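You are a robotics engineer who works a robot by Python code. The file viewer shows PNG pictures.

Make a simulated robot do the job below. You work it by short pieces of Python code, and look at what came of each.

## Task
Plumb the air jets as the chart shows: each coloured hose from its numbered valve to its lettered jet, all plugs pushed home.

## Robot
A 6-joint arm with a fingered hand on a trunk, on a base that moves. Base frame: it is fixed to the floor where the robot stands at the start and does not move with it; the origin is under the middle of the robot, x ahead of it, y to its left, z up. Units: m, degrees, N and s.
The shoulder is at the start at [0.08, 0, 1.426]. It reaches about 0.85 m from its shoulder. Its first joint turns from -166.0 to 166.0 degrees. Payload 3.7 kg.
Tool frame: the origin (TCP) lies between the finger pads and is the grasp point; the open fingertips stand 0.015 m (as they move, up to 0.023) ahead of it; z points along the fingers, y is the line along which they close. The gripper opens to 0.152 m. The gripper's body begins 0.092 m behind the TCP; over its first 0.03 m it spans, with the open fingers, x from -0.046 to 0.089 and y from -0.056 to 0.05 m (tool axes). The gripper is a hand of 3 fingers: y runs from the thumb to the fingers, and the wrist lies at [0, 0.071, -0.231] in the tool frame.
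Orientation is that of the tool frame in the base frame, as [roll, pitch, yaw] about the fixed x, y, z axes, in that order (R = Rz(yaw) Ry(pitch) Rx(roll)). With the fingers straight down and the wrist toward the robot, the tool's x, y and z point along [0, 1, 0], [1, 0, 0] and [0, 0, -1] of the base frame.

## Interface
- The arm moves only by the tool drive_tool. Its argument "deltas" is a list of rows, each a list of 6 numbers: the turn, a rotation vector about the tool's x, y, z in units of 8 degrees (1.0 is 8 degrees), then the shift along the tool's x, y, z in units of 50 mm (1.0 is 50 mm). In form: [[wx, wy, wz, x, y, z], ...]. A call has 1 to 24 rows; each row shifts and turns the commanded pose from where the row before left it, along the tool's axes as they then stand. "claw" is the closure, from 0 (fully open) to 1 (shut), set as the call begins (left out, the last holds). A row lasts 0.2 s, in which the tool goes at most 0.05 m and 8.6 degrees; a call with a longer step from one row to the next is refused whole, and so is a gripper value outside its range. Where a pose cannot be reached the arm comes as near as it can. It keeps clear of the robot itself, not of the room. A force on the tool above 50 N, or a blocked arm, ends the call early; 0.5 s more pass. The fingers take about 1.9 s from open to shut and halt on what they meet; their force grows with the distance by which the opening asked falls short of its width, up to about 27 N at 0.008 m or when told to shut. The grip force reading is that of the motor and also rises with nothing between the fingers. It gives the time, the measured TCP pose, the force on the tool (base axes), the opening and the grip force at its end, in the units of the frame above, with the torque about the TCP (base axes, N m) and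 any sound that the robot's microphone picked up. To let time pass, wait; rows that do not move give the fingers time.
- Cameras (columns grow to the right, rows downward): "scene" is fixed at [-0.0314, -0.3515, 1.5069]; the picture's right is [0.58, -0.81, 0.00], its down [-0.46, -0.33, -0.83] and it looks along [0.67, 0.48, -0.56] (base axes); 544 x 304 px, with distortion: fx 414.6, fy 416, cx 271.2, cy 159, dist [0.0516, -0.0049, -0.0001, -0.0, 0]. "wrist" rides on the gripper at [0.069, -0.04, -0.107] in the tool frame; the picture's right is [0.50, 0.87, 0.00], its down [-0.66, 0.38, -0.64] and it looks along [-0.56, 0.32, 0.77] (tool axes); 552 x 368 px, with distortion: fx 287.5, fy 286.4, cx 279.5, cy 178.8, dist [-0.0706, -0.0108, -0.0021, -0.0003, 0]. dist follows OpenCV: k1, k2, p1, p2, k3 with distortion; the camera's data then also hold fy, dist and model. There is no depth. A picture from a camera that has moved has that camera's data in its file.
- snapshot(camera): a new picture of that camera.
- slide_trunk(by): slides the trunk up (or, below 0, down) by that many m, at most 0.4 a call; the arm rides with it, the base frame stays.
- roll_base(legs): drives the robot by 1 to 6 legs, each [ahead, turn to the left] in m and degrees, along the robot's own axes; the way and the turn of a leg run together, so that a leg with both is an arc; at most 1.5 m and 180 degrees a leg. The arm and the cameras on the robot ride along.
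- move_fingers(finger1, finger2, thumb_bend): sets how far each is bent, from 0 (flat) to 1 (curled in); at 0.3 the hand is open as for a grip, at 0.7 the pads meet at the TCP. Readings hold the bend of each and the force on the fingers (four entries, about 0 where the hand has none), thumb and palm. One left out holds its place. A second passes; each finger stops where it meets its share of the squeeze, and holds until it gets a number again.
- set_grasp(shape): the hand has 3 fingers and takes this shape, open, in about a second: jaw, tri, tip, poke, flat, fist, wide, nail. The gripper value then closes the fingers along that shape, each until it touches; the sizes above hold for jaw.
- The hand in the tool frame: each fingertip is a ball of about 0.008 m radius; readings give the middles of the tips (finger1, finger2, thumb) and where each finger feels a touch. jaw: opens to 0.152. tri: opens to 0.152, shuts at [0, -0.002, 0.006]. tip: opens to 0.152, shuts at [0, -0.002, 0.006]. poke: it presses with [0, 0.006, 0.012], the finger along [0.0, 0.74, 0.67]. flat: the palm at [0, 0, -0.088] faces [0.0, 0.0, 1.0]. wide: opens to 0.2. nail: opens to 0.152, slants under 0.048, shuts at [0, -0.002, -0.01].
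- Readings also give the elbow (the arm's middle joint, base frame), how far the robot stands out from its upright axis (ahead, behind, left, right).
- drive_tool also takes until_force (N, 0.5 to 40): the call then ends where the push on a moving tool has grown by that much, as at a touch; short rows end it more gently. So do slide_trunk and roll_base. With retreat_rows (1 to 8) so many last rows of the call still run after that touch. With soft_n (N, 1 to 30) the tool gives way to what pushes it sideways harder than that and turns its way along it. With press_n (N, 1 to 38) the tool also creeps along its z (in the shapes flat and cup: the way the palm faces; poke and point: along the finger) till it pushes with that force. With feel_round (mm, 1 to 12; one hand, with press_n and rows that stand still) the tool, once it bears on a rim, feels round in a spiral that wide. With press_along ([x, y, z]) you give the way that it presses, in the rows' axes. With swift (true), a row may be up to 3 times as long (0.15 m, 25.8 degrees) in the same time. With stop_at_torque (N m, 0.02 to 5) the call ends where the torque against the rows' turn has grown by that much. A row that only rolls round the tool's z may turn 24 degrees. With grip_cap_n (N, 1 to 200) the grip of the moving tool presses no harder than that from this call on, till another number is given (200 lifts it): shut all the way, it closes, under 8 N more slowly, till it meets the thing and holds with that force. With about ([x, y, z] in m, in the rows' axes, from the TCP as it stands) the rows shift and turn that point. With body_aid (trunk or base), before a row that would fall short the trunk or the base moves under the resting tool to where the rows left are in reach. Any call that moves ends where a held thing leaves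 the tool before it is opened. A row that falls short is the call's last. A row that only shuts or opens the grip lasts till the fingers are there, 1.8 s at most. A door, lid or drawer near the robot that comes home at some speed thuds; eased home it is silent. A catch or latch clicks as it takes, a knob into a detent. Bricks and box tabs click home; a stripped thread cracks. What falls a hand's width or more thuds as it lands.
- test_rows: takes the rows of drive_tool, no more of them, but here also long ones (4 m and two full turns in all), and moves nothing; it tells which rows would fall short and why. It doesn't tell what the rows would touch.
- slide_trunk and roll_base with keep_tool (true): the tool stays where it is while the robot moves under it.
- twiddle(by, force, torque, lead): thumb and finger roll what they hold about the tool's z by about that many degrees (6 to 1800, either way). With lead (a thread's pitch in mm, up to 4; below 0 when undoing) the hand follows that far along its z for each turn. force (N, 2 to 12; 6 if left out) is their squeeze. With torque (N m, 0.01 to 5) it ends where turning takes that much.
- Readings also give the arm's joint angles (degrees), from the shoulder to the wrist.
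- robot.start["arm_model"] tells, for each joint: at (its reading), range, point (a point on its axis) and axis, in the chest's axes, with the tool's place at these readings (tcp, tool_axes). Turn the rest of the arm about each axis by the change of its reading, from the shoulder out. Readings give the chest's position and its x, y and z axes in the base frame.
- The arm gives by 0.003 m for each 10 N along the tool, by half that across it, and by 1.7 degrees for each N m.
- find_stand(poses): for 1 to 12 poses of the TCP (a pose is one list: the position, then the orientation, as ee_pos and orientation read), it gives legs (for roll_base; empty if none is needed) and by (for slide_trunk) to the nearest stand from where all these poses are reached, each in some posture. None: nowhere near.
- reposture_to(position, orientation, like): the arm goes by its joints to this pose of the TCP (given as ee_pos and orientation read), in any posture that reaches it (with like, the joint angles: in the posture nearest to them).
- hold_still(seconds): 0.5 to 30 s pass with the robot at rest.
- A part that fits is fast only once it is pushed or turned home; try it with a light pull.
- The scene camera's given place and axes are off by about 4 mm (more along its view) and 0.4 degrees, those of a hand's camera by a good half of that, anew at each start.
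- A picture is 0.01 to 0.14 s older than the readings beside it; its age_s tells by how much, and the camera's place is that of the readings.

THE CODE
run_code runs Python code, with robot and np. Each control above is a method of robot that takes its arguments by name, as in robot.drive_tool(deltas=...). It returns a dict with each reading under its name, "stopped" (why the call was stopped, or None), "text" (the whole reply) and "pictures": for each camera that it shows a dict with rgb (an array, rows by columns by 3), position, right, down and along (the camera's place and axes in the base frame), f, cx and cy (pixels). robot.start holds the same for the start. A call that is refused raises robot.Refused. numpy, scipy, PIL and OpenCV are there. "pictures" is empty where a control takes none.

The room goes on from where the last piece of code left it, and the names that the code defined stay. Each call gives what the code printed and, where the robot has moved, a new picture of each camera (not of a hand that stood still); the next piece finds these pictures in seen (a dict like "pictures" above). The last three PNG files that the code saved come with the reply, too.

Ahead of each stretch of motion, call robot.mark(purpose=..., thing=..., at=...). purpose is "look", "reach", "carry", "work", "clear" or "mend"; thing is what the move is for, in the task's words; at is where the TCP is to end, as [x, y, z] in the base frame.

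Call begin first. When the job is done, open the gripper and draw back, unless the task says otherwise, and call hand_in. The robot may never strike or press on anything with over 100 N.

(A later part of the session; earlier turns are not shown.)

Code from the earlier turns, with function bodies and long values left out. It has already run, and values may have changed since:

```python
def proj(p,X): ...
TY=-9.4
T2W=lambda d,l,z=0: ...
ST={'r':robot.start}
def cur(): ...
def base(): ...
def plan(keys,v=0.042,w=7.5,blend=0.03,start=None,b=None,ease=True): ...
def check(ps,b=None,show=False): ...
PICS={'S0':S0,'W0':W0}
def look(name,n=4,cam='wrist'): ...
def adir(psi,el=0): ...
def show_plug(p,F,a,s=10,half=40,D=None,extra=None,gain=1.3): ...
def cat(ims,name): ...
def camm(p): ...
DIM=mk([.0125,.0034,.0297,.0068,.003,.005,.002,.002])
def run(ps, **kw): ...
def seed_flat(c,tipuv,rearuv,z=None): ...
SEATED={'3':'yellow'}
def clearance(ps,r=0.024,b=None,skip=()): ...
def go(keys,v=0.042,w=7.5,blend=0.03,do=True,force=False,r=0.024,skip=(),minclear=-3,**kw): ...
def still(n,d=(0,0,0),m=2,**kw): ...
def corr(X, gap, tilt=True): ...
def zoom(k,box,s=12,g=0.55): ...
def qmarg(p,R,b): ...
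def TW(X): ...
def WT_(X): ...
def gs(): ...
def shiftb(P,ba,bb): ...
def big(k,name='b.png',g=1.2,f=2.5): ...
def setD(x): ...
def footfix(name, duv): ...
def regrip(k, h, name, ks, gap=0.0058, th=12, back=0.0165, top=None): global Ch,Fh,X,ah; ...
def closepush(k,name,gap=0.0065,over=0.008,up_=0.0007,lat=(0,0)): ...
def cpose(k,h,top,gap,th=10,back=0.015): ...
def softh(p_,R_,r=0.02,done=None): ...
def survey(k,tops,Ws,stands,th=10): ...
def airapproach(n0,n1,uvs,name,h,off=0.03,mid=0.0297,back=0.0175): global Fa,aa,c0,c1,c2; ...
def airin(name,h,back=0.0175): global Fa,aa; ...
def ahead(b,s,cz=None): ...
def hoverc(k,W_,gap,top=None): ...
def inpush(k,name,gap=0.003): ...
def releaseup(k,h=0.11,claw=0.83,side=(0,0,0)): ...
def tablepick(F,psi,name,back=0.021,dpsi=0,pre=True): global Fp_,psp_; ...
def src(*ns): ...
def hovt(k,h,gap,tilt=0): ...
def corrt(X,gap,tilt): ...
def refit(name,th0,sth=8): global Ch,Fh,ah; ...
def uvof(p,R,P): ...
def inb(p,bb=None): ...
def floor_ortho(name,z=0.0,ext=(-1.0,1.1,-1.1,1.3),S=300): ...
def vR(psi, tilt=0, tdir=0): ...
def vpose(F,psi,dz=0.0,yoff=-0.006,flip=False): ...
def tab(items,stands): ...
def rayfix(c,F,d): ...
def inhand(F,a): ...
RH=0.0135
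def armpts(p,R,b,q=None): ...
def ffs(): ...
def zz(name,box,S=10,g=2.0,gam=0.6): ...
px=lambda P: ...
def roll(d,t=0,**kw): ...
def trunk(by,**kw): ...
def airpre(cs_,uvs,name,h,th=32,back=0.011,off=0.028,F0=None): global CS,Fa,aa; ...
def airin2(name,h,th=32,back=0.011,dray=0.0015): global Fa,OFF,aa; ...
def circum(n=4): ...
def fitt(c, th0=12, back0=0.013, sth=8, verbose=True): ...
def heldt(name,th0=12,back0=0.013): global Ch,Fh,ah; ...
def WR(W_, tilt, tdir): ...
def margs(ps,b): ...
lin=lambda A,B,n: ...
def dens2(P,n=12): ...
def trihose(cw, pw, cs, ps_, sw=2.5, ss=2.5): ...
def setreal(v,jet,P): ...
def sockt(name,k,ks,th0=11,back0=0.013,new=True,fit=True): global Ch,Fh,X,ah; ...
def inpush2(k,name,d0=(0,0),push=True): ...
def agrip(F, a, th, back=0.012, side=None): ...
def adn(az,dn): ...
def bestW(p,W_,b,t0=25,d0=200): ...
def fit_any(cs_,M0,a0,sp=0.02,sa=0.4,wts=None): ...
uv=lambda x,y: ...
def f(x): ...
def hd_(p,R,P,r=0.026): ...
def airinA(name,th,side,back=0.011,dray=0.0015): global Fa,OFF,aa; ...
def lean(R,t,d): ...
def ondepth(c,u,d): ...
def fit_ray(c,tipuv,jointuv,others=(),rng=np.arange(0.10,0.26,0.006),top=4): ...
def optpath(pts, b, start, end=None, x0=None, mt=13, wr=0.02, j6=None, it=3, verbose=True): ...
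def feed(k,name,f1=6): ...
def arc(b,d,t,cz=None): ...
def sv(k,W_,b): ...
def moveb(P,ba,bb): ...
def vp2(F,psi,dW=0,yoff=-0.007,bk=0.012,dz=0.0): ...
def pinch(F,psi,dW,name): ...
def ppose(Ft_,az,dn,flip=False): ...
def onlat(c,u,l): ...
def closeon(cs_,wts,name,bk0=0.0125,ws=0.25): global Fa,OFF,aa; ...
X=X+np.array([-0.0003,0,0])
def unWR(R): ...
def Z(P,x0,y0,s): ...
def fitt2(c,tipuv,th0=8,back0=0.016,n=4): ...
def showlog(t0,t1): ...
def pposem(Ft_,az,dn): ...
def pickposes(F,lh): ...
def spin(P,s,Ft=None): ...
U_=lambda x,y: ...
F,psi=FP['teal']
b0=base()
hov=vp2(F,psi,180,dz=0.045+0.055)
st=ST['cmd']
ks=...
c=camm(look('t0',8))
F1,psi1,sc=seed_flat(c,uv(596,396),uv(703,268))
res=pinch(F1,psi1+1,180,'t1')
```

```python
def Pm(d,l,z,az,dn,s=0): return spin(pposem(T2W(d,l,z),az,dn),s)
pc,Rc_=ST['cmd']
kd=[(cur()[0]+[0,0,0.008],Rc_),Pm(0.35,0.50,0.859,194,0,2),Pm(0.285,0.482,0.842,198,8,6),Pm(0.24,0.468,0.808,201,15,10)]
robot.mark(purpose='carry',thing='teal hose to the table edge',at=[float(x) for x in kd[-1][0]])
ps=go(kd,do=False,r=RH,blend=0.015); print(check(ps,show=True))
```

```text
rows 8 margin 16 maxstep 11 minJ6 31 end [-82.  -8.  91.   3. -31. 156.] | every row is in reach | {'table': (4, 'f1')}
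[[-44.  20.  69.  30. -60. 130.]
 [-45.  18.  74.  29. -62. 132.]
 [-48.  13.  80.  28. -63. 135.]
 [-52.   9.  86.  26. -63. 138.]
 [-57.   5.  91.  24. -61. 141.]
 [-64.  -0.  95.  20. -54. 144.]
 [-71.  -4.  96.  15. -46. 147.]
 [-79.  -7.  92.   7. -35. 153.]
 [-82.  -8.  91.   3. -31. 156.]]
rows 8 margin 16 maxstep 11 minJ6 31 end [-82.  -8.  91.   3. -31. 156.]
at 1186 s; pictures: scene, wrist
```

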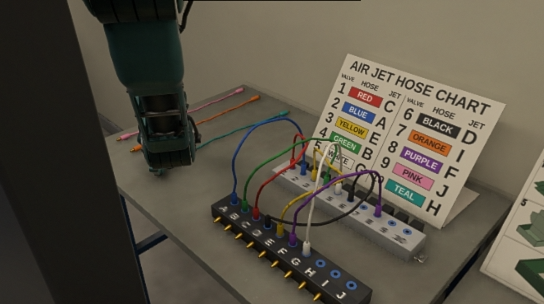

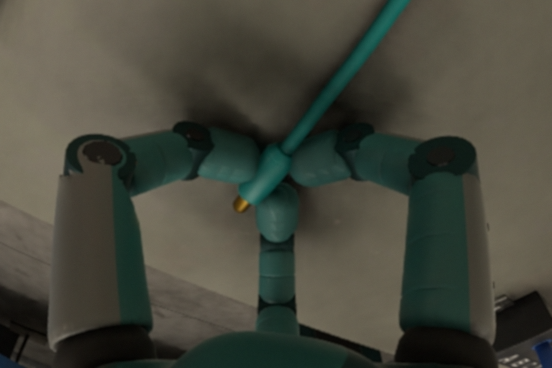

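```python
run(ps,claw=1.0,grip_cap_n=14); gs(); look('t2',6); look('t2s',6,'scene')
```

```text
t 1188.0 pos [0.3293, 0.4211, 0.7996] ori [-169.8, -15.1, 11.6] F [1.2, 0.2, 0.1] ff [7.1, 5.1, 11.2, 0.0] chz 1.4187 stop  []
[7.1, 5.1, 11.2] [[12.8, 7.1, -11.1], [-11.1, 5.7, -11.2], [-0.5, -17.8, -9.8]] [[11.4, 1.9, -10.5], [-10.5, -0.3, -9.5], [-0.2, -12.6, -11.3]]
at 1188 s; pictures: scene, wrist
```

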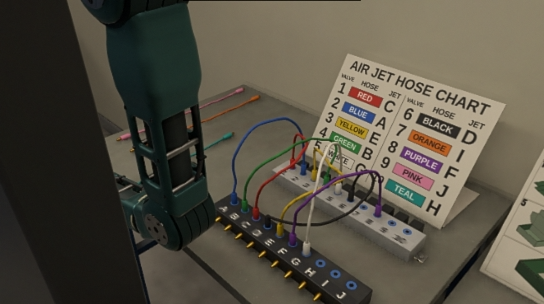

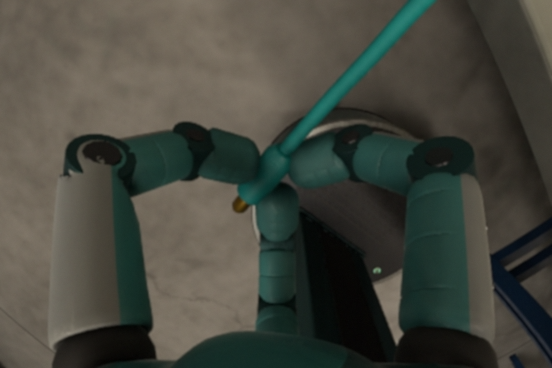

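```python
robot.mark(purpose='reach',thing='teal hose plug, end-on grip',at=[float(x) for x in T2W(0.275,0.48,0.757)])
still(6,(0,0,0),claw=0.77); c0=camm(look('t3',8)); big('t3','a.png')
```

```text
t 1190.3 pos [0.3294, 0.4212, 0.7999] ori [-169.8, -14.8, 11.5] F [1.2, 0.1, -0.3] ff [0.0, 0.0, 0.0, 0.0] chz 1.4187 stop  ['mean force: [-0.2, 0.01, 0.24]']
at 1190 s; pictures: scene, wrist, a.png
```

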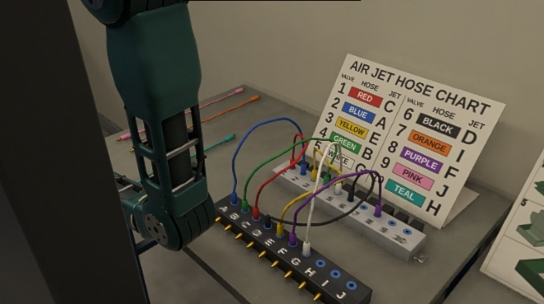

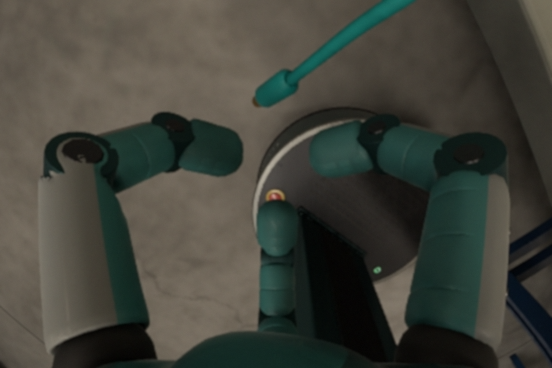

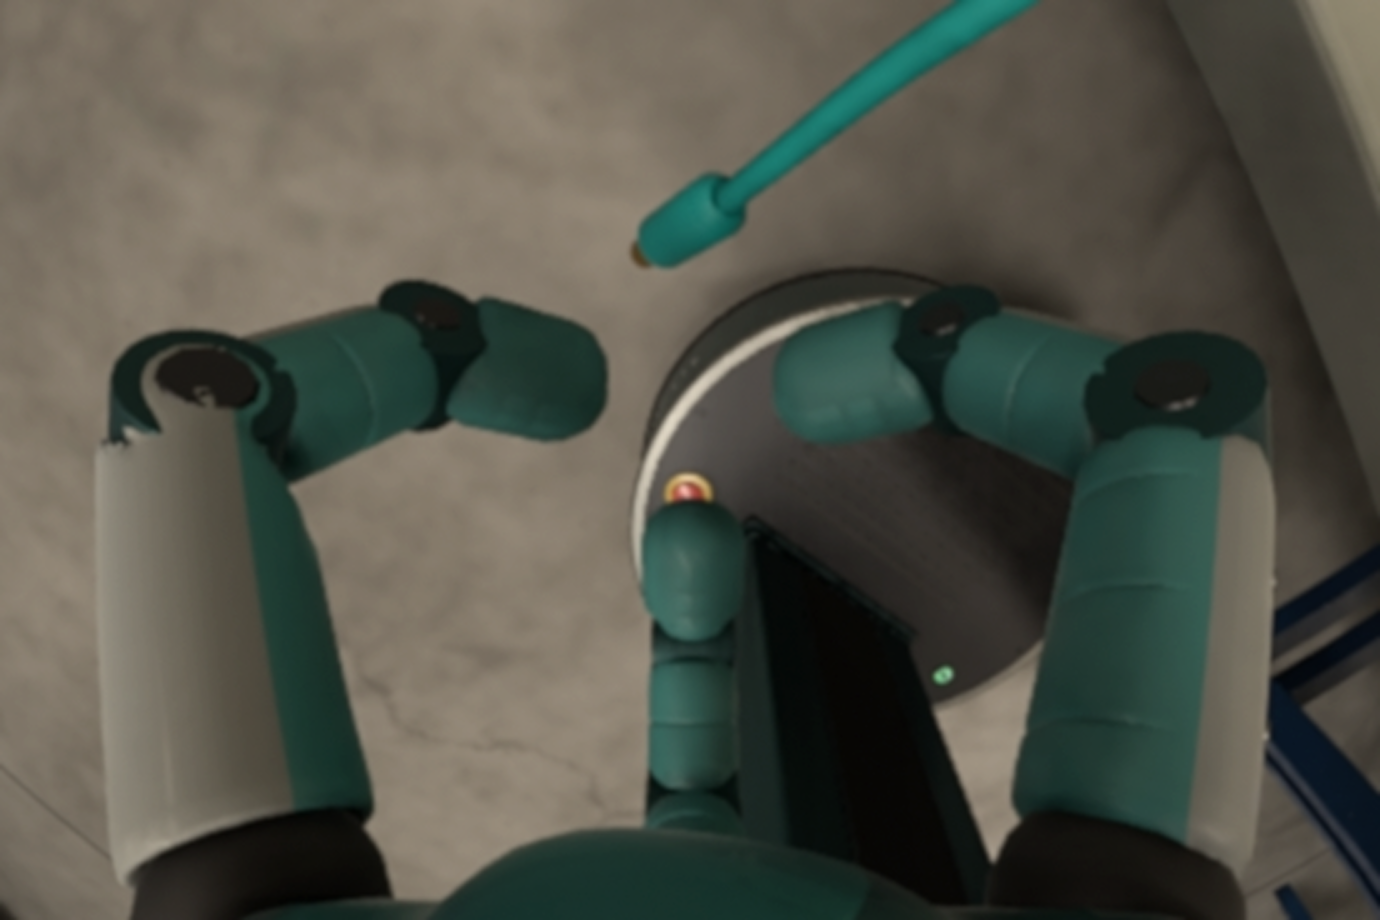

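```python
Fa,aa=fit_ray(c0,uv(640,256),uv(729,197))
cat([show_plug(c0,Fa,aa,s=6,half=45,gain=1.7)],'a.png')
```

```text
F [0.2659 0.4951 0.7318] az 179 dn 54 sc [np.float64(2.25)]
F [0.266  0.4951 0.7324] az 179 dn 54 sc [np.float64(2.25)]
F [0.2659 0.4952 0.7322] az 179 dn 54 sc [np.float64(2.26)]
F [0.2659 0.4951 0.732 ] az 179 dn 54 sc [np.float64(2.25)]
at 1190 s; pictures: a.png
```

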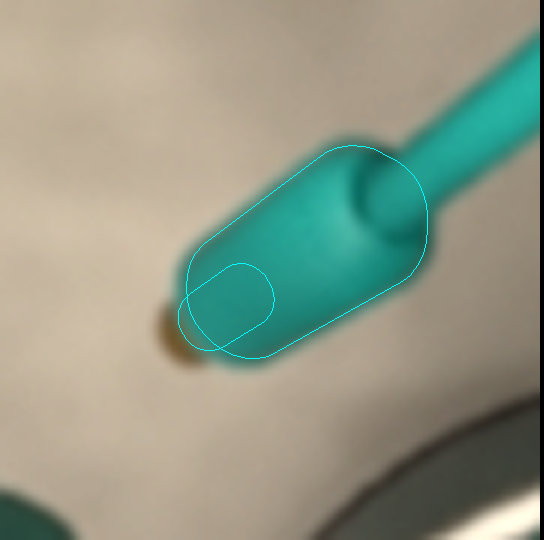

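```python
Fa=rayfix(c0,Fa,-0.012); print(np.round(WT_(Fa),3))
def hosemodel(Fa,aa):
    J=WT_(Fa-aa*DIM['L']); a_=WT_(aa); h=-a_[:2]/np.linalg.norm(a_[:2]); e=np.r_[J[:2]+h*(0.36-J[0])/h[0],0.845]
    t=np.linspace(0,1,14)[:,None]; c1_=J-a_*0.04; c2_=e-np.r_[h*0.03,0.008]
    return TW(np.vstack([WT_(Fa),(1-t)**3*J+3*(1-t)**2*t*c1_+3*(1-t)*t**2*c2_+t**3*e]))
HM=hosemodel(Fa,aa); sf=adir(182+TY)
g=agrip(Fa,aa,32,0.0125,sf); pre=(g[0]+sf*0.034+[0,0,0.026],g[1]); print(np.round(WT_(g[0]),3),unWR(g[1]),round(qmarg(*g[:2],base())[0]),round(qmarg(*pre,base())[0]))
mid=(T2W(0.228,0.487,0.812),WR(-32,6,200))
ps=go([mid,pre],do=False,r=0.026,blend=0.02); print([hd_(p,R,HM) for p,R in ps])
```

```text
[0.267 0.496 0.744]
[0.275 0.496 0.75 ] (2, 4, 332) 26 27
rows 12 margin 23 maxstep 11 minJ6 31 end [-67.  19.  55.  44. -84.  70.] | every row is in reach | {'table': (28, 'f1')}
[(32, 'f1'), (30, 'f1'), (26, 'f1'), (26, 'f1'), (28, 'f1'), (32, 'f1'), (35, 'f1'), (38, 'f1'), (39, 'f1'), (39, 'f1'), (37, 'f1'), (34, 'f1'), (32, 'f2')]
at 1193 s; pictures: scene, wrist
```

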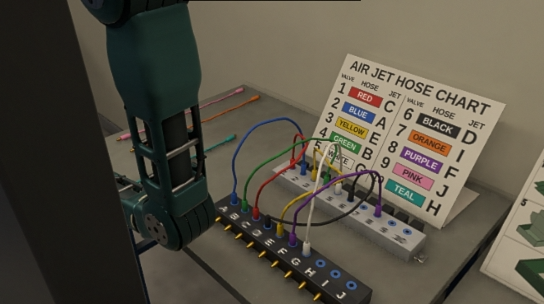

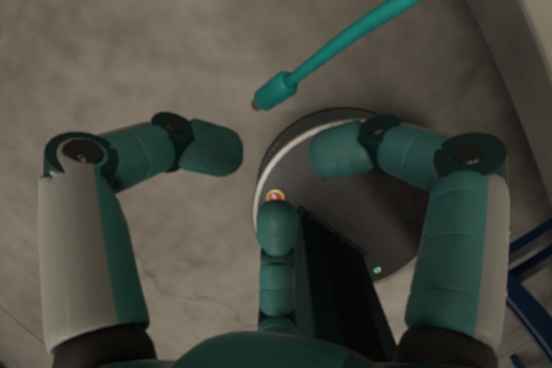

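```python
c0=camm(look('t3',8)); run(ps); c1=camm(look('t4',8)); big('t4','b.png')
Fa,aa=fit_any([c0,c1],Fa-aa*0.015,aa,sp=0.02,sa=0.3); cat([show_plug(c,Fa,aa,s=5,half=50,gain=1.7) for c in (c0,c1)],'a.png')
```

```text
t 1196.0 pos [0.318, 0.4486, 0.7755] ori [-175.8, -2.3, 82.4] F [0.0, 0.3, -0.2] ff [0.0, 0.1, 0.0, 0.0] chz 1.4187 stop  []
F [0.2666 0.4946 0.7495] az -175 dn 57 sc [np.float64(2.02), np.float64(1.91)]
at 1196 s; pictures: scene, wrist, b.png, a.png
```

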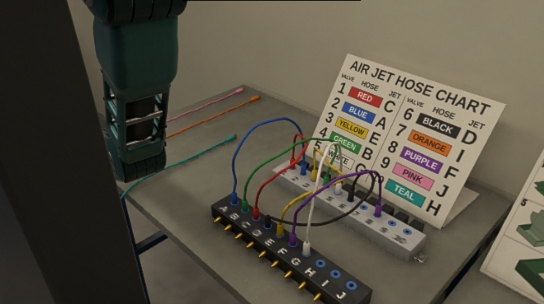

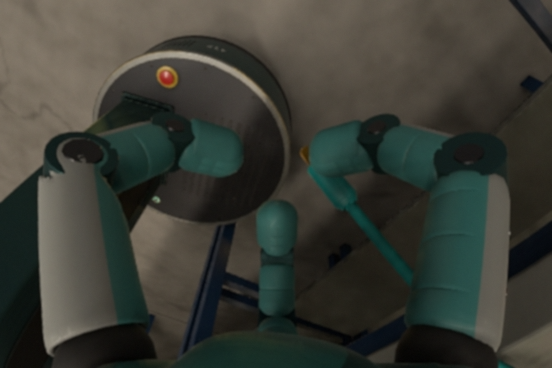

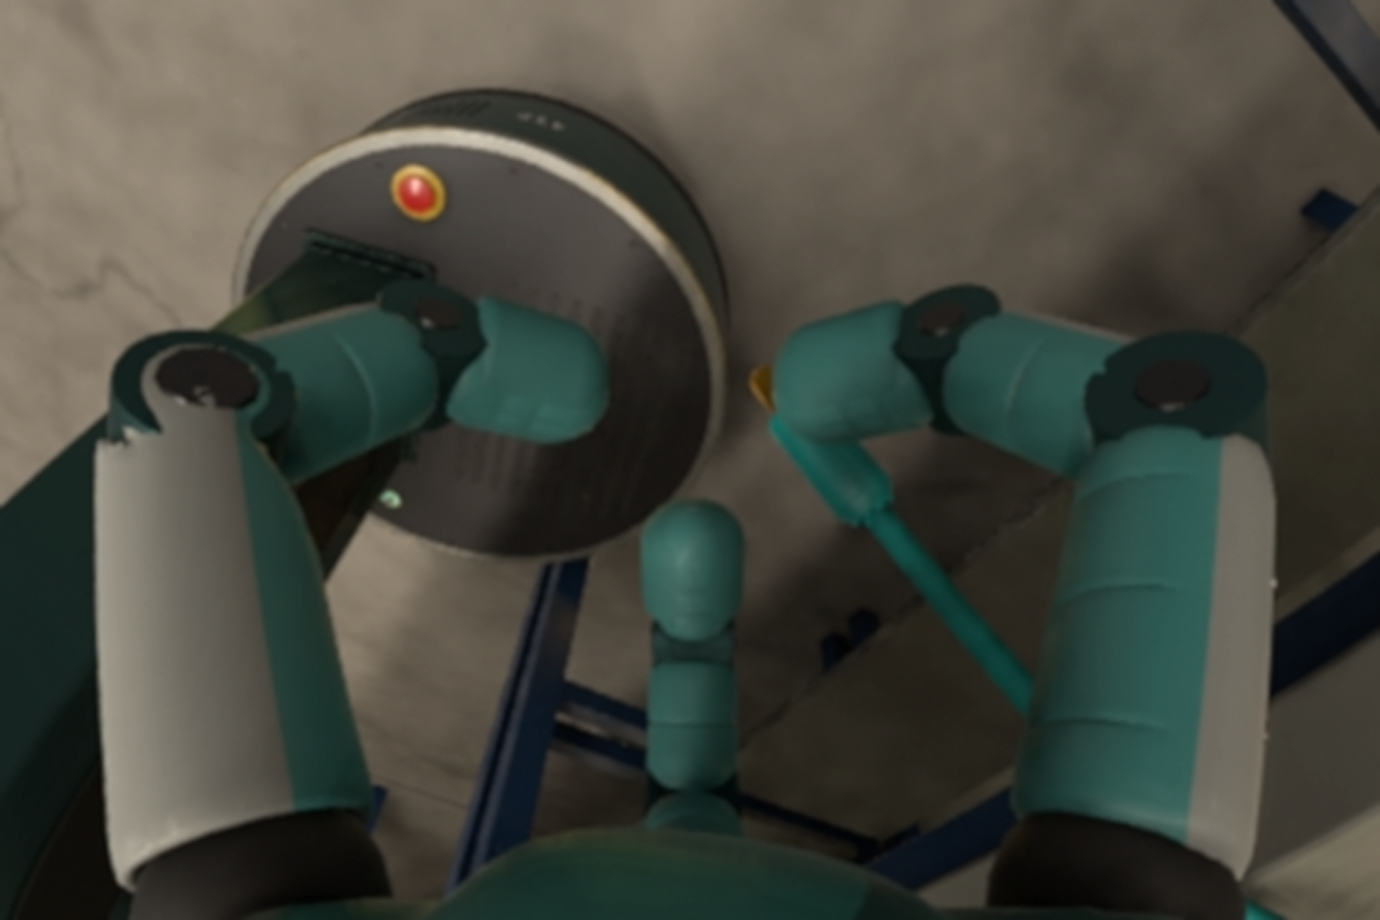

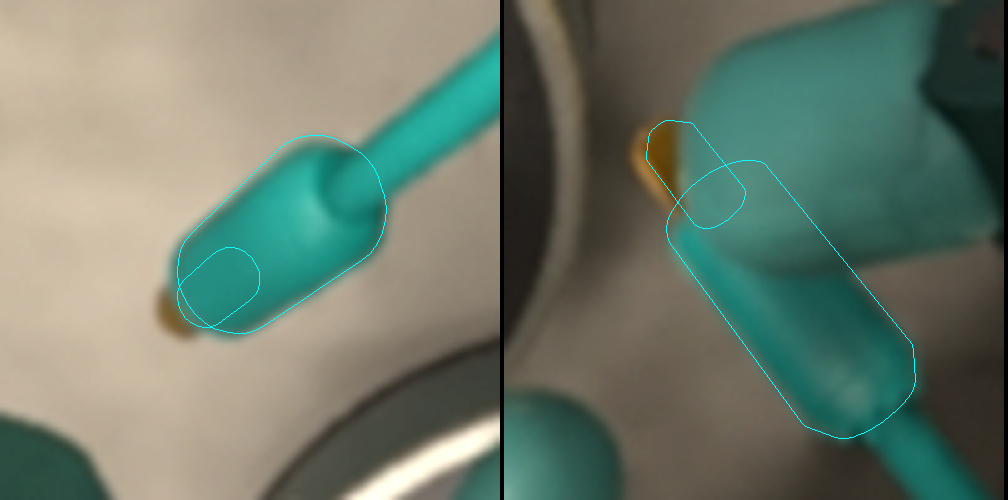

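```python
Fm_,am_=Fa.copy(),adn(183,54); Fa=Fm_-aa*0.015+am_*0.015; aa=am_.copy(); Fm_=Fa.copy()
airinA('t5',32,sf,back=0.0135,dray=0)
```

```text
rows 5 margin 31 maxstep 6 minJ6 81 end [-63.  27.  36.  43. -81.  62.] | every row is in reach | {'table': (27, 'f2')}
t 1197.4 pos [0.3495, 0.4438, 0.7579] ori [-175.8, 0.6, 82.5] F [-0.8, 0.8, 0.0] ff [0.1, 0.0, 0.0, 0.0] chz 1.4187 stop  []
F [0.2656 0.4914 0.7474] az -178 dn 51 sc [np.float64(2.09)]
back 15.4 off [-3.3  3.3  2.3] [ 0.01 -0.57  0.82]
to move [ 2.  -3.3 -4. ]
at 1197 s; pictures: scene, wrist, a.png
```

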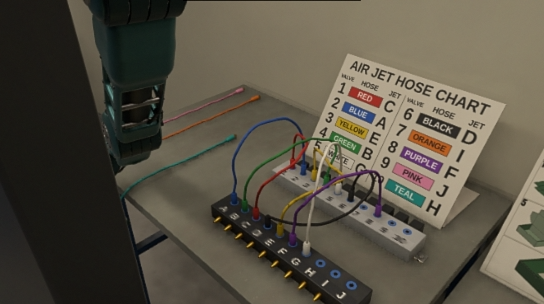

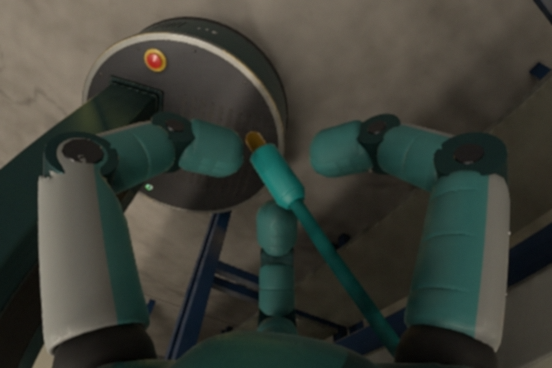

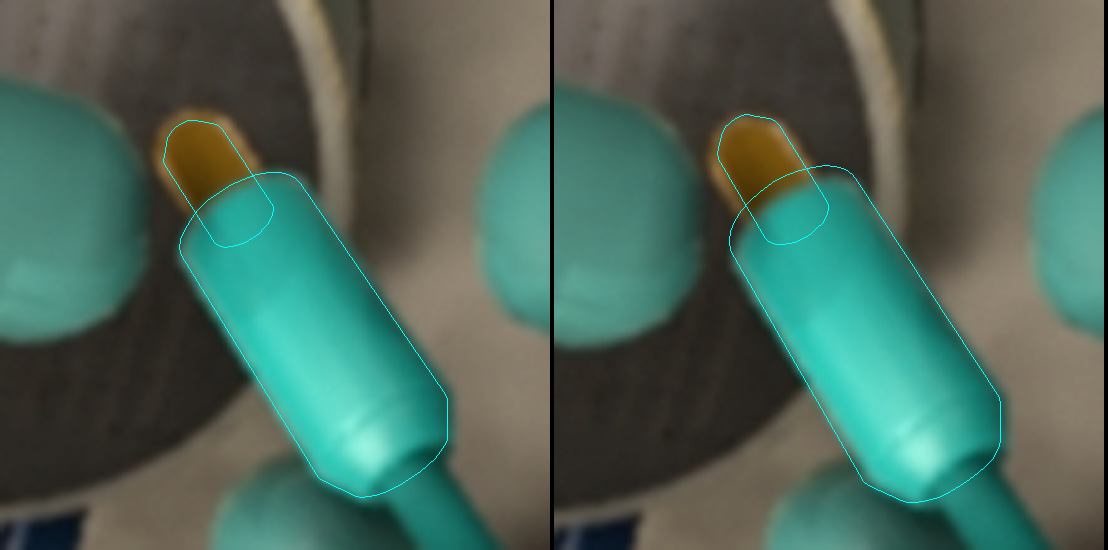

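```python
c3=camm(PICS['t5']); closeon([c0,c1,c3],[1,0.6,1],'t6',bk0=0.0135,ws=0.1)
```

```text
F [0.2664 0.4944 0.7506] az -175 dn 58 sc [np.float64(2.0), np.float64(1.75), np.float64(1.59)]
back 13.0 off [-0.3  1.1  0.6] [-0.02 -0.47  0.88]
move [ 1.3 -0.2 -0.2]
t 1200.1 pos [0.3503, 0.4433, 0.7566] ori [-175.8, 0.6, 82.5] F [0.6, 0.2, -0.1] ff [8.1, 8.1, 4.0, 0.1] chz 1.4187 stop  ['mean force: [-0.14, -0.19, -0.11]']
[8.1, 8.1, 4.0] [[11.4, 7.2, -10.9], [-12.2, 6.6, -10.7], [-0.1, -12.8, -11.6]] [[5.7, 4.9, -10.7], [-5.2, 6.8, -11.2], [0.1, -7.2, -4.1]]
centre [-0.7  0.5 -8.7] back 14.0 theta 16.1 ntilt -2.9 off 0.6 1.2 sc 1.62 tip [-1.7 -7.1 21.9]
at 1200 s; pictures: scene, wrist, a.png
```

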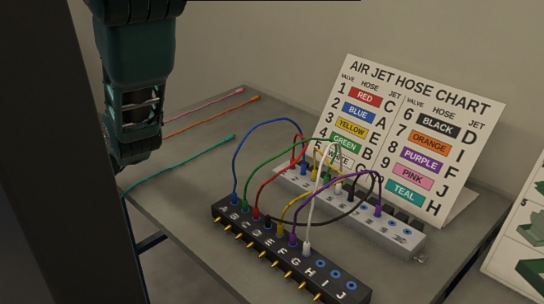

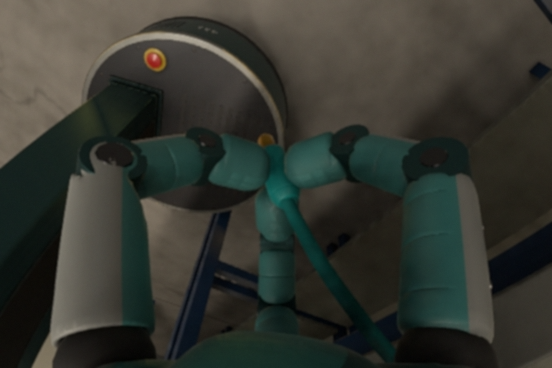

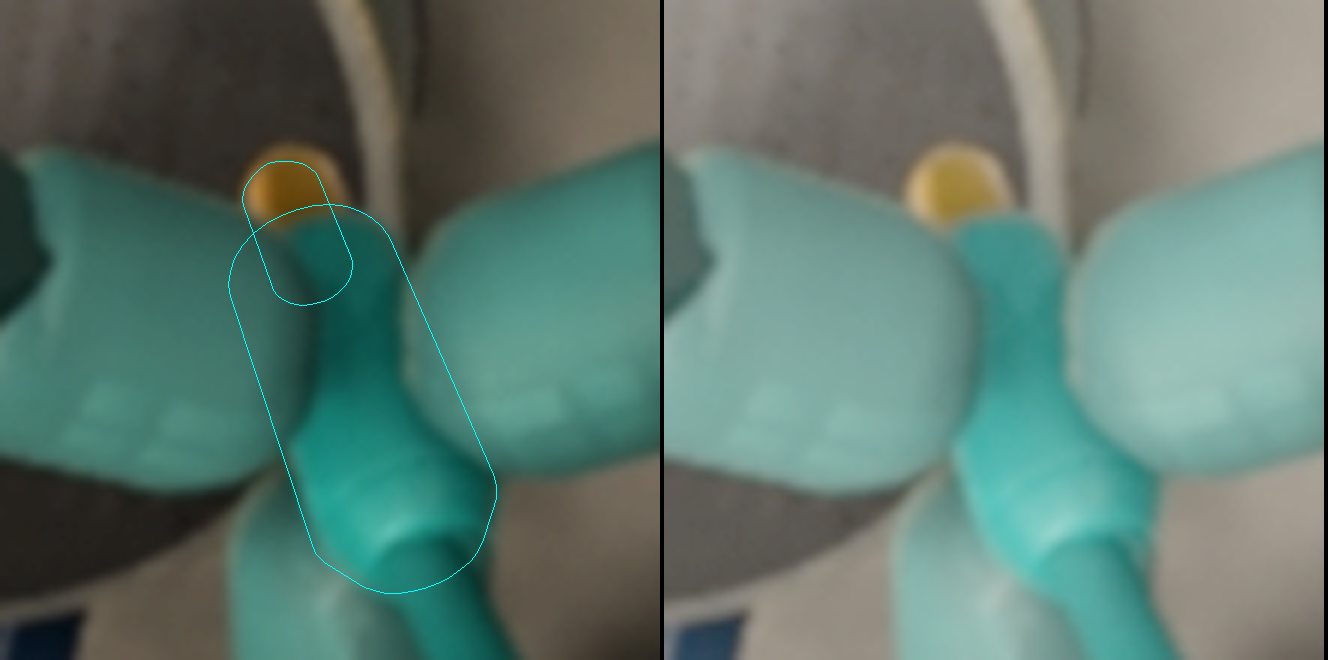

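```python
b0=base(); bU=(*b0[:3],1.474); Q=ahead(bU,-0.26); dzT=1.474-b0[3]
k1=(T2W(0.165,0.50,0.81),WR(-12,18,215)); print(qmarg(*k1,b0)[0]); ps1=go([k1],do=False,r=RH)
st=shiftb(k1,b0,Q); print(np.round(WT_(st[0]),3))
ph,Rh_=hoverc('H',210,0.02); print(np.round(WT_(ph),3),unWR(Rh_))
pre=(ph+T2W(-0.03,-0.05,0.012),Rh_)
ks=optpath([(0.08,0.42,0.92),(0.25,0.28,0.96),(0.36,0.08,0.96),(0.42,-0.05,0.95)],Q,st,pre,x0=[(-60,-5,-15),(-115,-5,-5),(-145,3,3),(-150,8,5)],j6=1)
ps=plan(ks,start=st,b=Q); print(check(ps,Q),clearance(ps,RH,Q)); print([softh(p,R,RH,[5,6,8]) for p,R in ps[-8:]])
```

```text
18.042519526833406
rows 5 margin 34 maxstep 14 minJ6 66 end [-92.   9.  79.  21. -66. 109.] | every row is in reach | {}
[-0.087  0.436  0.865]
[ 0.496 -0.019  0.918] (-150, 16, 40)
[[-58.0, -9.0, -7.0], [-101.0, -4.0, 0.0], [-130.0, 2.0, 3.0], [-143.0, 8.0, 6.0]]
rows 24 margin 28 maxstep 14 minJ6 64 end [ 27.  27.  68.  15. -75. 135.] {}
['', '', '', '', '', '', '', '']
at 1200 s; pictures: scene, wrist
```

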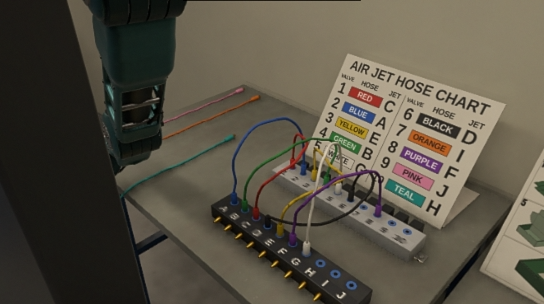

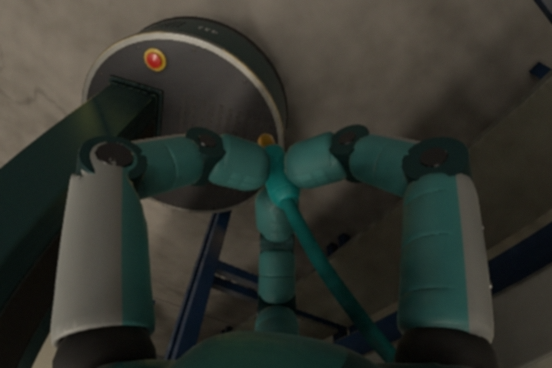

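```python
robot.mark(purpose='carry',thing='teal hose plug to jet H',at=[float(x) for x in ph])
k1=(T2W(0.165,0.50,0.80),WR(-10,9,230))
go([k1],r=RH,claw=1.0,grip_cap_n=14); trunk(1.474-base()[3]); roll(-0.26); gs(); print(np.round(WT_([*base()[:2],0]),3),base()[2]-TY,np.round(WT_(cur()[0]),3))
```

```text
rows 5 margin 34 maxstep 12 minJ6 69 end [-85.  11.  74.  33. -69.  99.] | every row is in reach | {}
t 1201.6 pos [0.2423, 0.4663, 0.8008] ori [175.8, -8.0, 70.6] F [0.0, 0.5, -0.1] ff [11.5, 11.9, 5.7, 0.0] chz 1.4187 stop  []
t 1202.9 pos [0.2432, 0.4658, 0.856] ori [176.1, -7.9, 70.7] F [0.1, 0.2, -0.6] ff [12.1, 12.2, 5.8, 0.1] chz 1.4717 stop  []
t 1205.3 pos [-0.0124, 0.4432, 0.8558] ori [175.8, -7.8, 71.2] F [-0.2, -0.8, -0.4] ff [12.9, 12.6, 8.2, 0.1] chz 1.4717 stop  []
[12.9, 12.6, 8.2] [[11.5, 6.8, -9.6], [-11.6, 7.0, -10.2], [-0.4, -12.4, -11.3]] [[5.9, 5.7, -9.8], [-5.9, 6.3, -11.1], [0.9, -6.2, -3.8]]
[-0.054  0.024  0.   ] 14.718923859863803 [-0.085  0.435  0.856]
at 1205 s; pictures: scene, wrist
```

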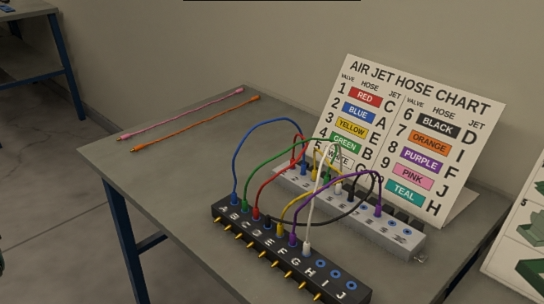

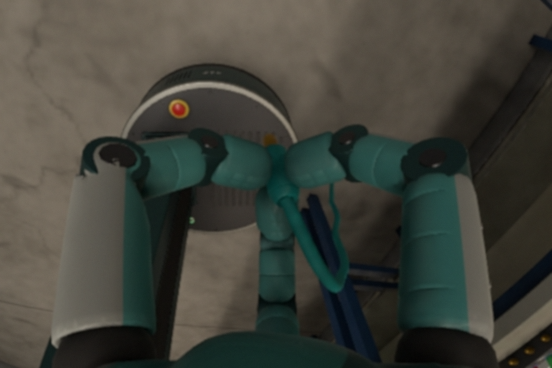

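```python
c=camm(look('t7',6)); Fh,ah,Ch=fitt(c,16,0.014)
ph,Rh_=hoverc('H',210,0.02); pre=(ph+T2W(-0.03,-0.05,0.012),Rh_); b0=base()
ks=optpath([(0.08,0.42,0.92),(0.25,0.28,0.96),(0.36,0.08,0.96),(0.42,-0.05,0.95)],b0,ST['cmd'],pre,x0=[(-58,-9,-7),(-105,-4,0),(-135,2,3),(-145,8,6)],j6=1)
go(ks+[(ph,Rh_)],r=RH,v=0.036); gs(); sockt('tH0','H',['H','I'],14,0.014)
```

```text
centre [-0.3  0.6 -8.5] back 14.2 theta 10.8 ntilt -2.2 off 0.5 1.2 sc 1.44 tip [-1.  -4.1 22.7]
[[-54.0, -7.0, -4.0], [-94.0, -4.0, 1.0], [-123.0, 1.0, 4.0], [-139.0, 6.0, 6.0]]
rows 27 margin 25 maxstep 10 minJ6 68 end [ 23.  28.  64.  17. -68. 138.] | every row is in reach | {'plugs': (26, 'th')}
t 1214.0 pos [0.3037, 0.1948, 0.9611] ori [179.3, -3.4, -19.2] F [0.0, -0.8, -0.8] ff [13.0, 12.5, 7.9, 0.0] chz 1.4714 stop  []
t 1217.1 pos [0.4847, -0.0996, 0.919] ori [169.2, -2.3, -69.5] F [0.0, -1.5, -0.2] ff [13.5, 13.1, 9.0, 0.0] chz 1.4714 stop  []
[13.5, 13.1, 9.0] [[11.5, 6.8, -9.6], [-10.8, 7.0, -9.9], [-0.1, -11.2, -11.2]] [[5.7, 4.9, -8.6], [-6.8, 5.3, -10.1], [-0.3, -6.3, -3.9]]
centre [-0.3  0.9 -8.1] back 14.6 theta 8.5 ntilt -1.4 off 0.7 1.0 sc 1.45 tip [-0.3 -2.8 23.2]
row [1.2 1.4 0.2] 0.92
tip rel [-4.6 -3.  20. ] tilt 2.4
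at 1217 s; pictures: scene, wrist, a.png
```

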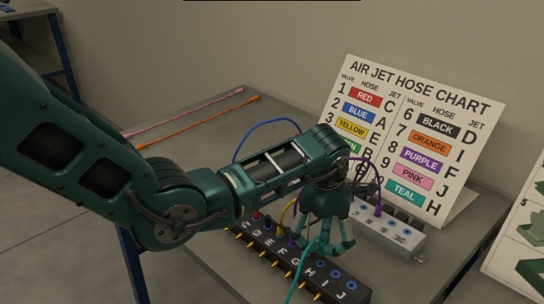

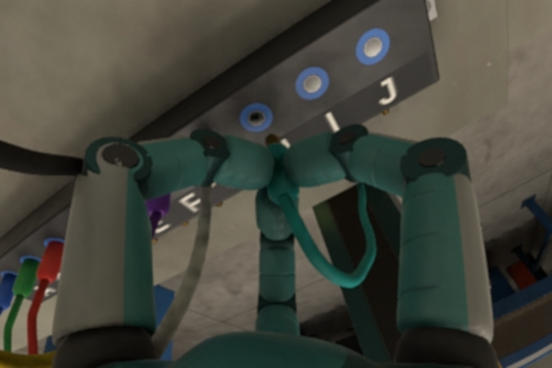

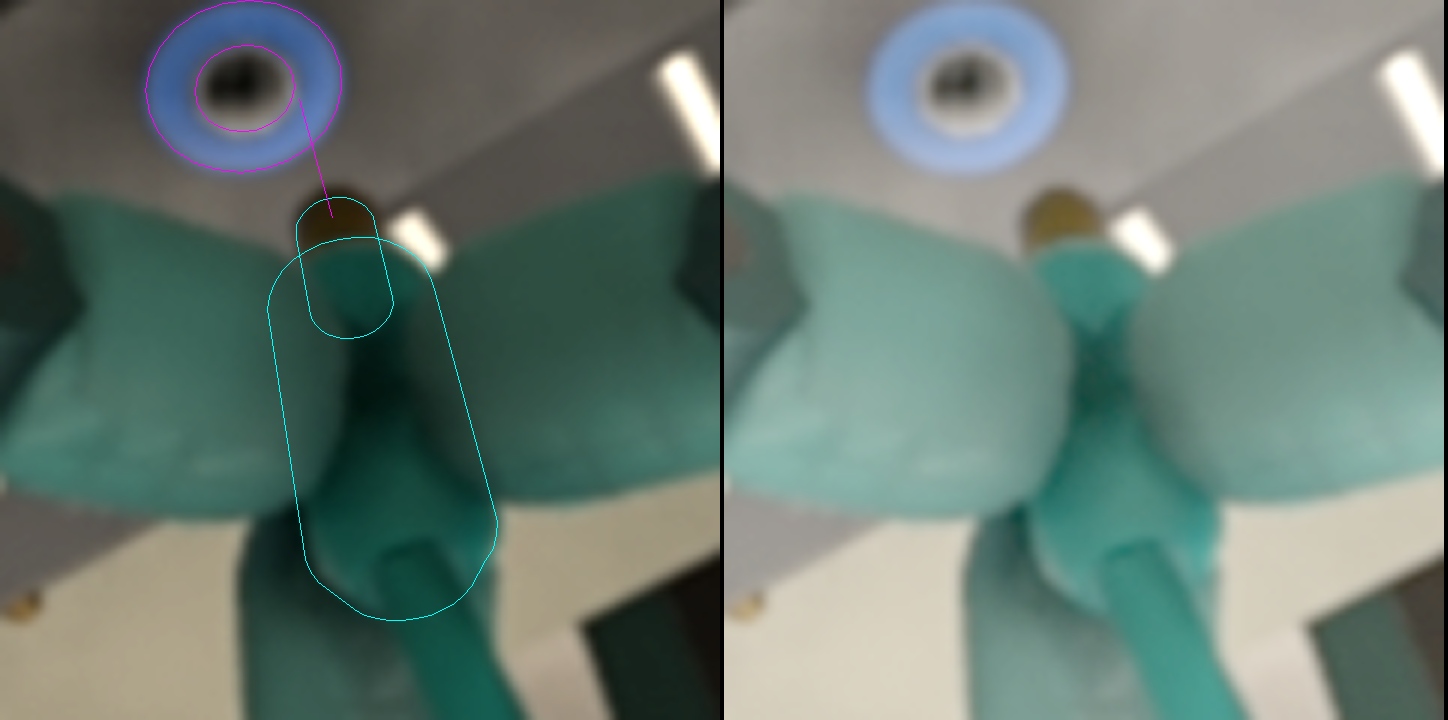

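```python
def cropuv(name,x,y):
    c=camm(PICS[name]); pe,Re=c['ee']; c_=proj(c,pe+Re@Fh-Re@ah*0.008); return np.array([int(c_[0]-60)+(x+.5)/6-.5,int(c_[1]-60)+(y+.5)/6-.5])
TU=cropuv('tH0',337,215); Fh,ah,Ch=fitt2(camm(PICS['tH0']),TU,10,0.014)
go([corr(X,0.003)],v=0.008,w=4,r=RH); gs(); sockt('tH1','H',['H','I'],fit=False)
```

```text
centre [-0.3  0.9 -8.1] back 14.3 theta 8.9 ntilt 1.4 off 0.4 0.8 sc 1.36 tip [ 0.9 -3.2 22.9]
rows 4 margin 35 maxstep 3 minJ6 64 end [ 25.  30.  56.  23. -64. 134.] | every row is in reach | {'jets': (25, 'th'), 'plugs': (15, 'f2')}
t 1219.5 pos [0.4881, -0.0978, 0.9004] ori [171.3, 1.4, -69.3] F [-0.8, -0.4, 0.2] ff [13.6, 13.3, 8.7, 0.0] chz 1.4714 stop  []
[13.6, 13.3, 8.7] [[11.6, 6.9, -10.0], [-10.8, 7.0, -9.9], [-0.1, -11.2, -11.2]] [[5.8, 5.2, -9.3], [-5.8, 5.2, -9.7], [-0.1, -5.8, -4.7]]
row [ 0.6 -0.1  0.1] 0.76
tip rel [0.5 1.  1.7] tilt 0.2
at 1220 s; pictures: scene, wrist, a.png
```

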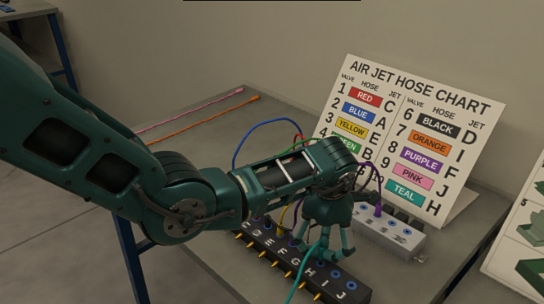

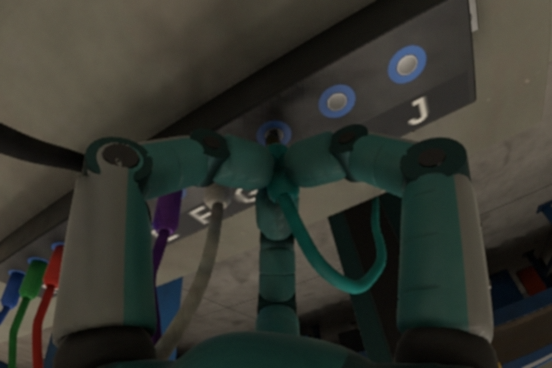

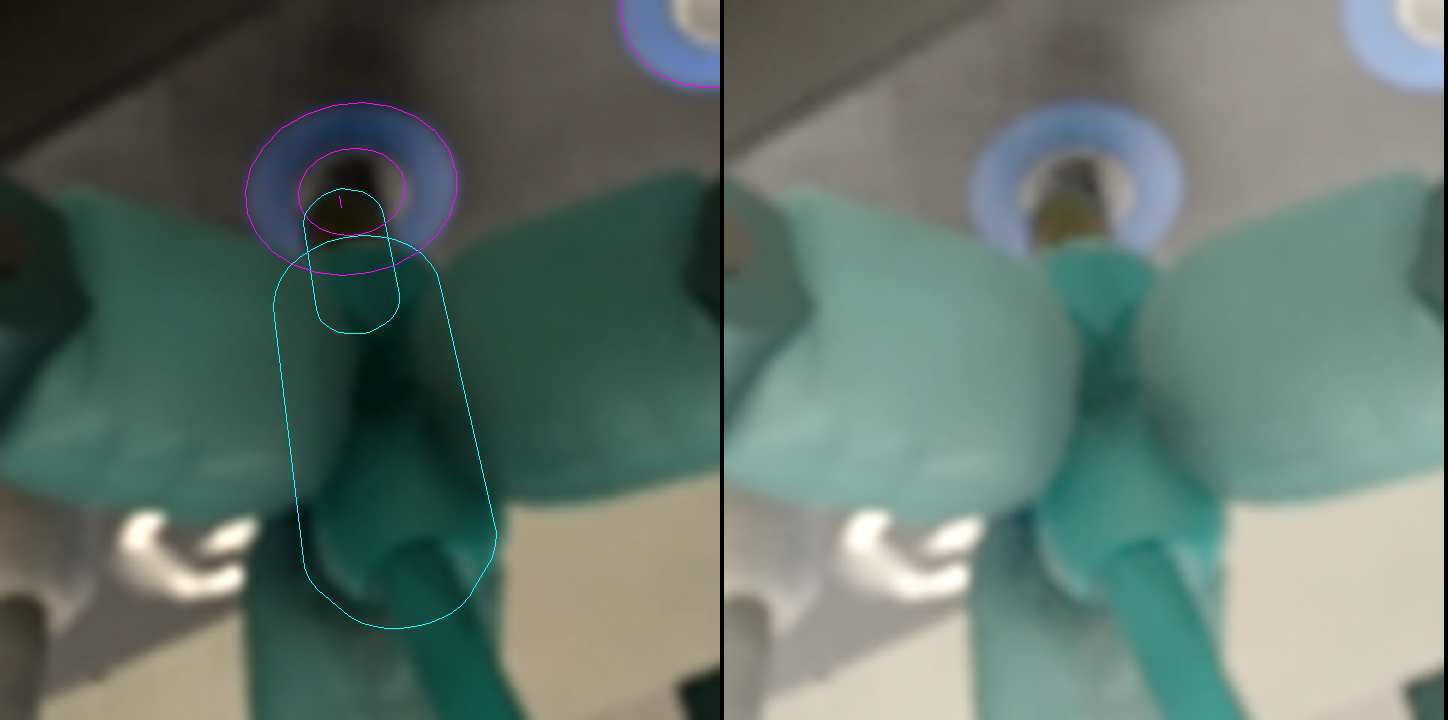

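```python
robot.mark(purpose='work',thing='push teal plug home in jet H',at=[float(x) for x in cur()[0]-[0,0,0.015]])
sn=inpush2('H','tH2',(-0.0004,-0.0007))
```

```text
t 1221.6 pos [0.4883, -0.0988, 0.8931] ori [171.1, 1.5, -69.4] F [-1.4, -1.7, -1.7] ff [14.2, 13.1, 8.3, 0.0] chz 1.4713 stop stopped in row 6: the force on the tool changed by as much a []
tip depth -5.6
t 1223.8 pos [0.4889, -0.0976, 0.8842] ori [171.7, 1.4, -69.5] F [-5.6, 0.1, 16.1] ff [26.8, 28.7, 22.9, 0.1] chz 1.4715 stop  ['heard: snap']
[26.8, 28.7, 22.9] [[11.6, 6.9, -10.0], [-12.0, 7.3, -10.1], [-0.2, -9.2, -10.6]] [[5.9, 4.8, -6.4], [-5.9, 5.4, -6.2], [-0.1, -5.3, -5.3]]
True
tip rel [  1.5   1.3 -14.5] tilt 0.6
at 1224 s; pictures: scene, wrist, a.png
```

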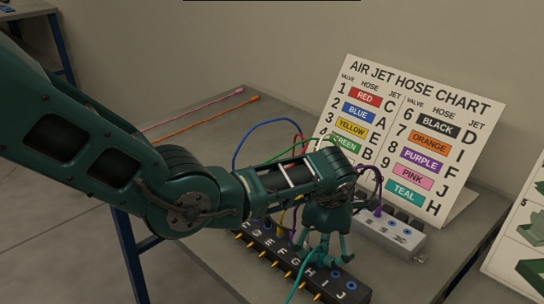

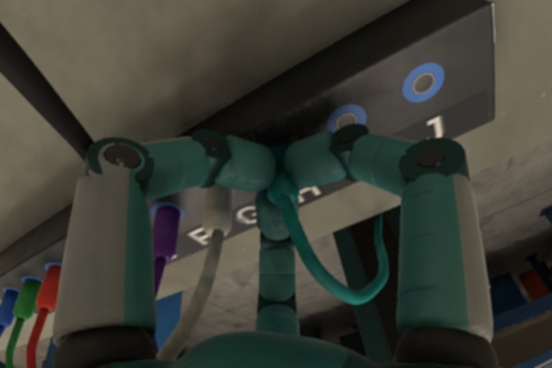

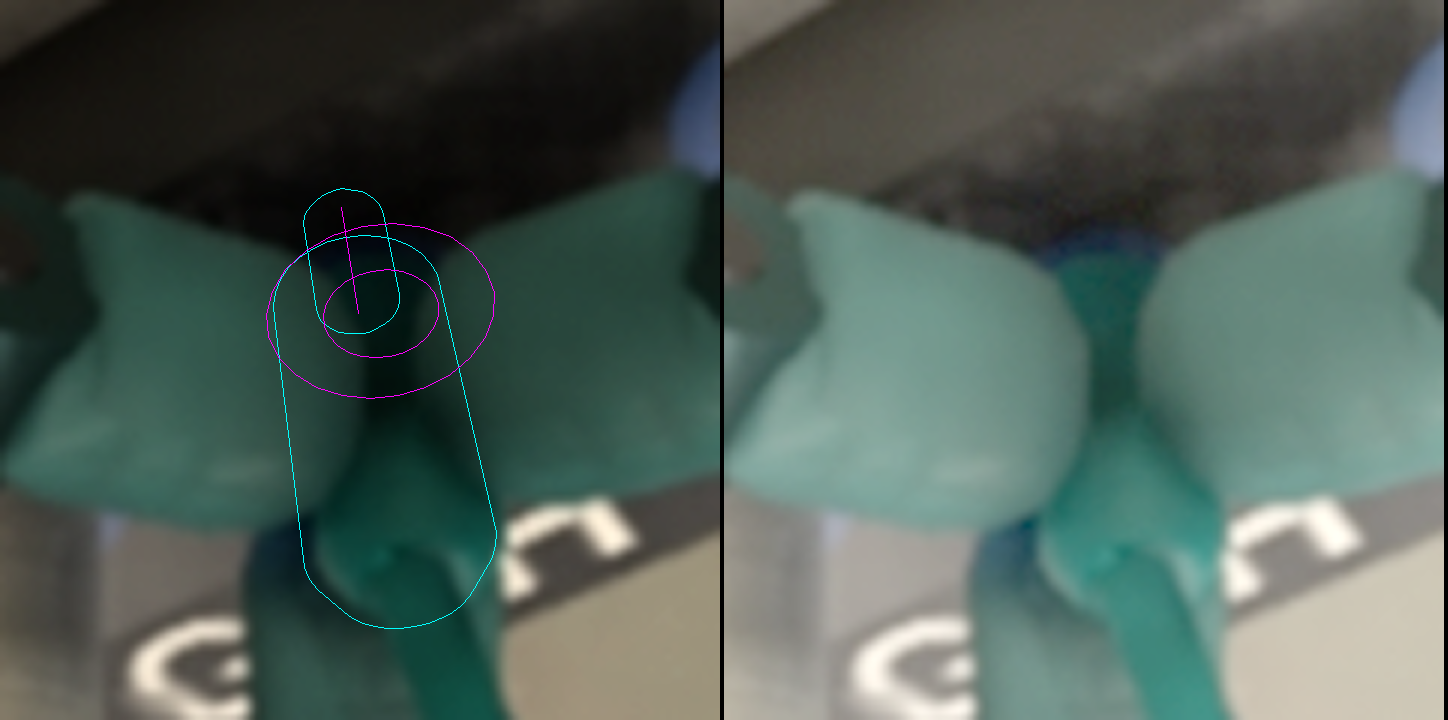

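```python
SEATED['H']='teal'
robot.mark(purpose='clear',thing='teal hose plug in jet H',at=[float(x) for x in T2W(0.495,-0.035,0.975)])
still(2,(0,0,0.005)); still(4,(0,0,0.010),m=4,claw=0.79); pc,Rc_=ST['cmd']
go([(pc+T2W(0.001,-0.001,0.03),Rc_),(pc+T2W(0.002,-0.012,0.075),Rc_)],v=0.02,r=0.024,blend=0.01,until_force=4,skip=('H',),minclear=-8); gs(); look('tH3',6); look('tH3s',8,'scene')
```

```text
t 1224.5 pos [0.4888, -0.0976, 0.8845] ori [171.4, 1.5, -69.4] F [-4.2, 0.0, 6.0] ff [25.6, 27.1, 21.3, 0.1] chz 1.471 stop  []
t 1225.7 pos [0.4886, -0.0964, 0.8923] ori [171.2, 1.5, -69.3] F [-0.7, -0.9, 0.5] ff [0.0, 0.0, 0.0, 0.1] chz 1.4714 stop  []
rows 6 margin 34 maxstep 4 minJ6 62 end [ 27.  29.  71.  22. -78. 138.] | every row is in reach | {'jets': (22, 'th'), 'plugs': (14, 'f2')}
t 1229.1 pos [0.4871, -0.11, 0.9661] ori [171.2, 1.5, -69.4] F [0.4, -0.1, 0.2] ff [0.0, 0.0, 0.0, 0.0] chz 1.4714 stop  []
[0.0, 0.0, 0.0] [[21.5, 11.6, -9.6], [-20.8, 11.5, -10.9], [-0.8, -24.9, -9.6]] []
at 1229 s; pictures: scene, wrist
```

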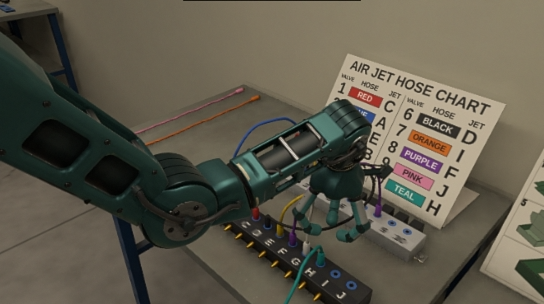

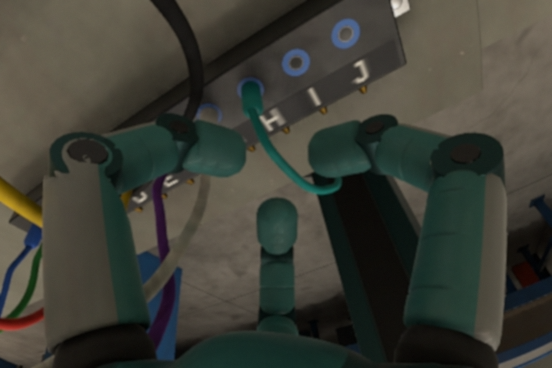

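```python
big('tH3','a.png',g=1.5); cat([zoom('bs2',(265,150,405,304),5,0.6),zoom('tH3s',(265,150,405,304),5,0.6)],'b.png')
```

```text
at 1229 s; pictures: a.png, b.png
```

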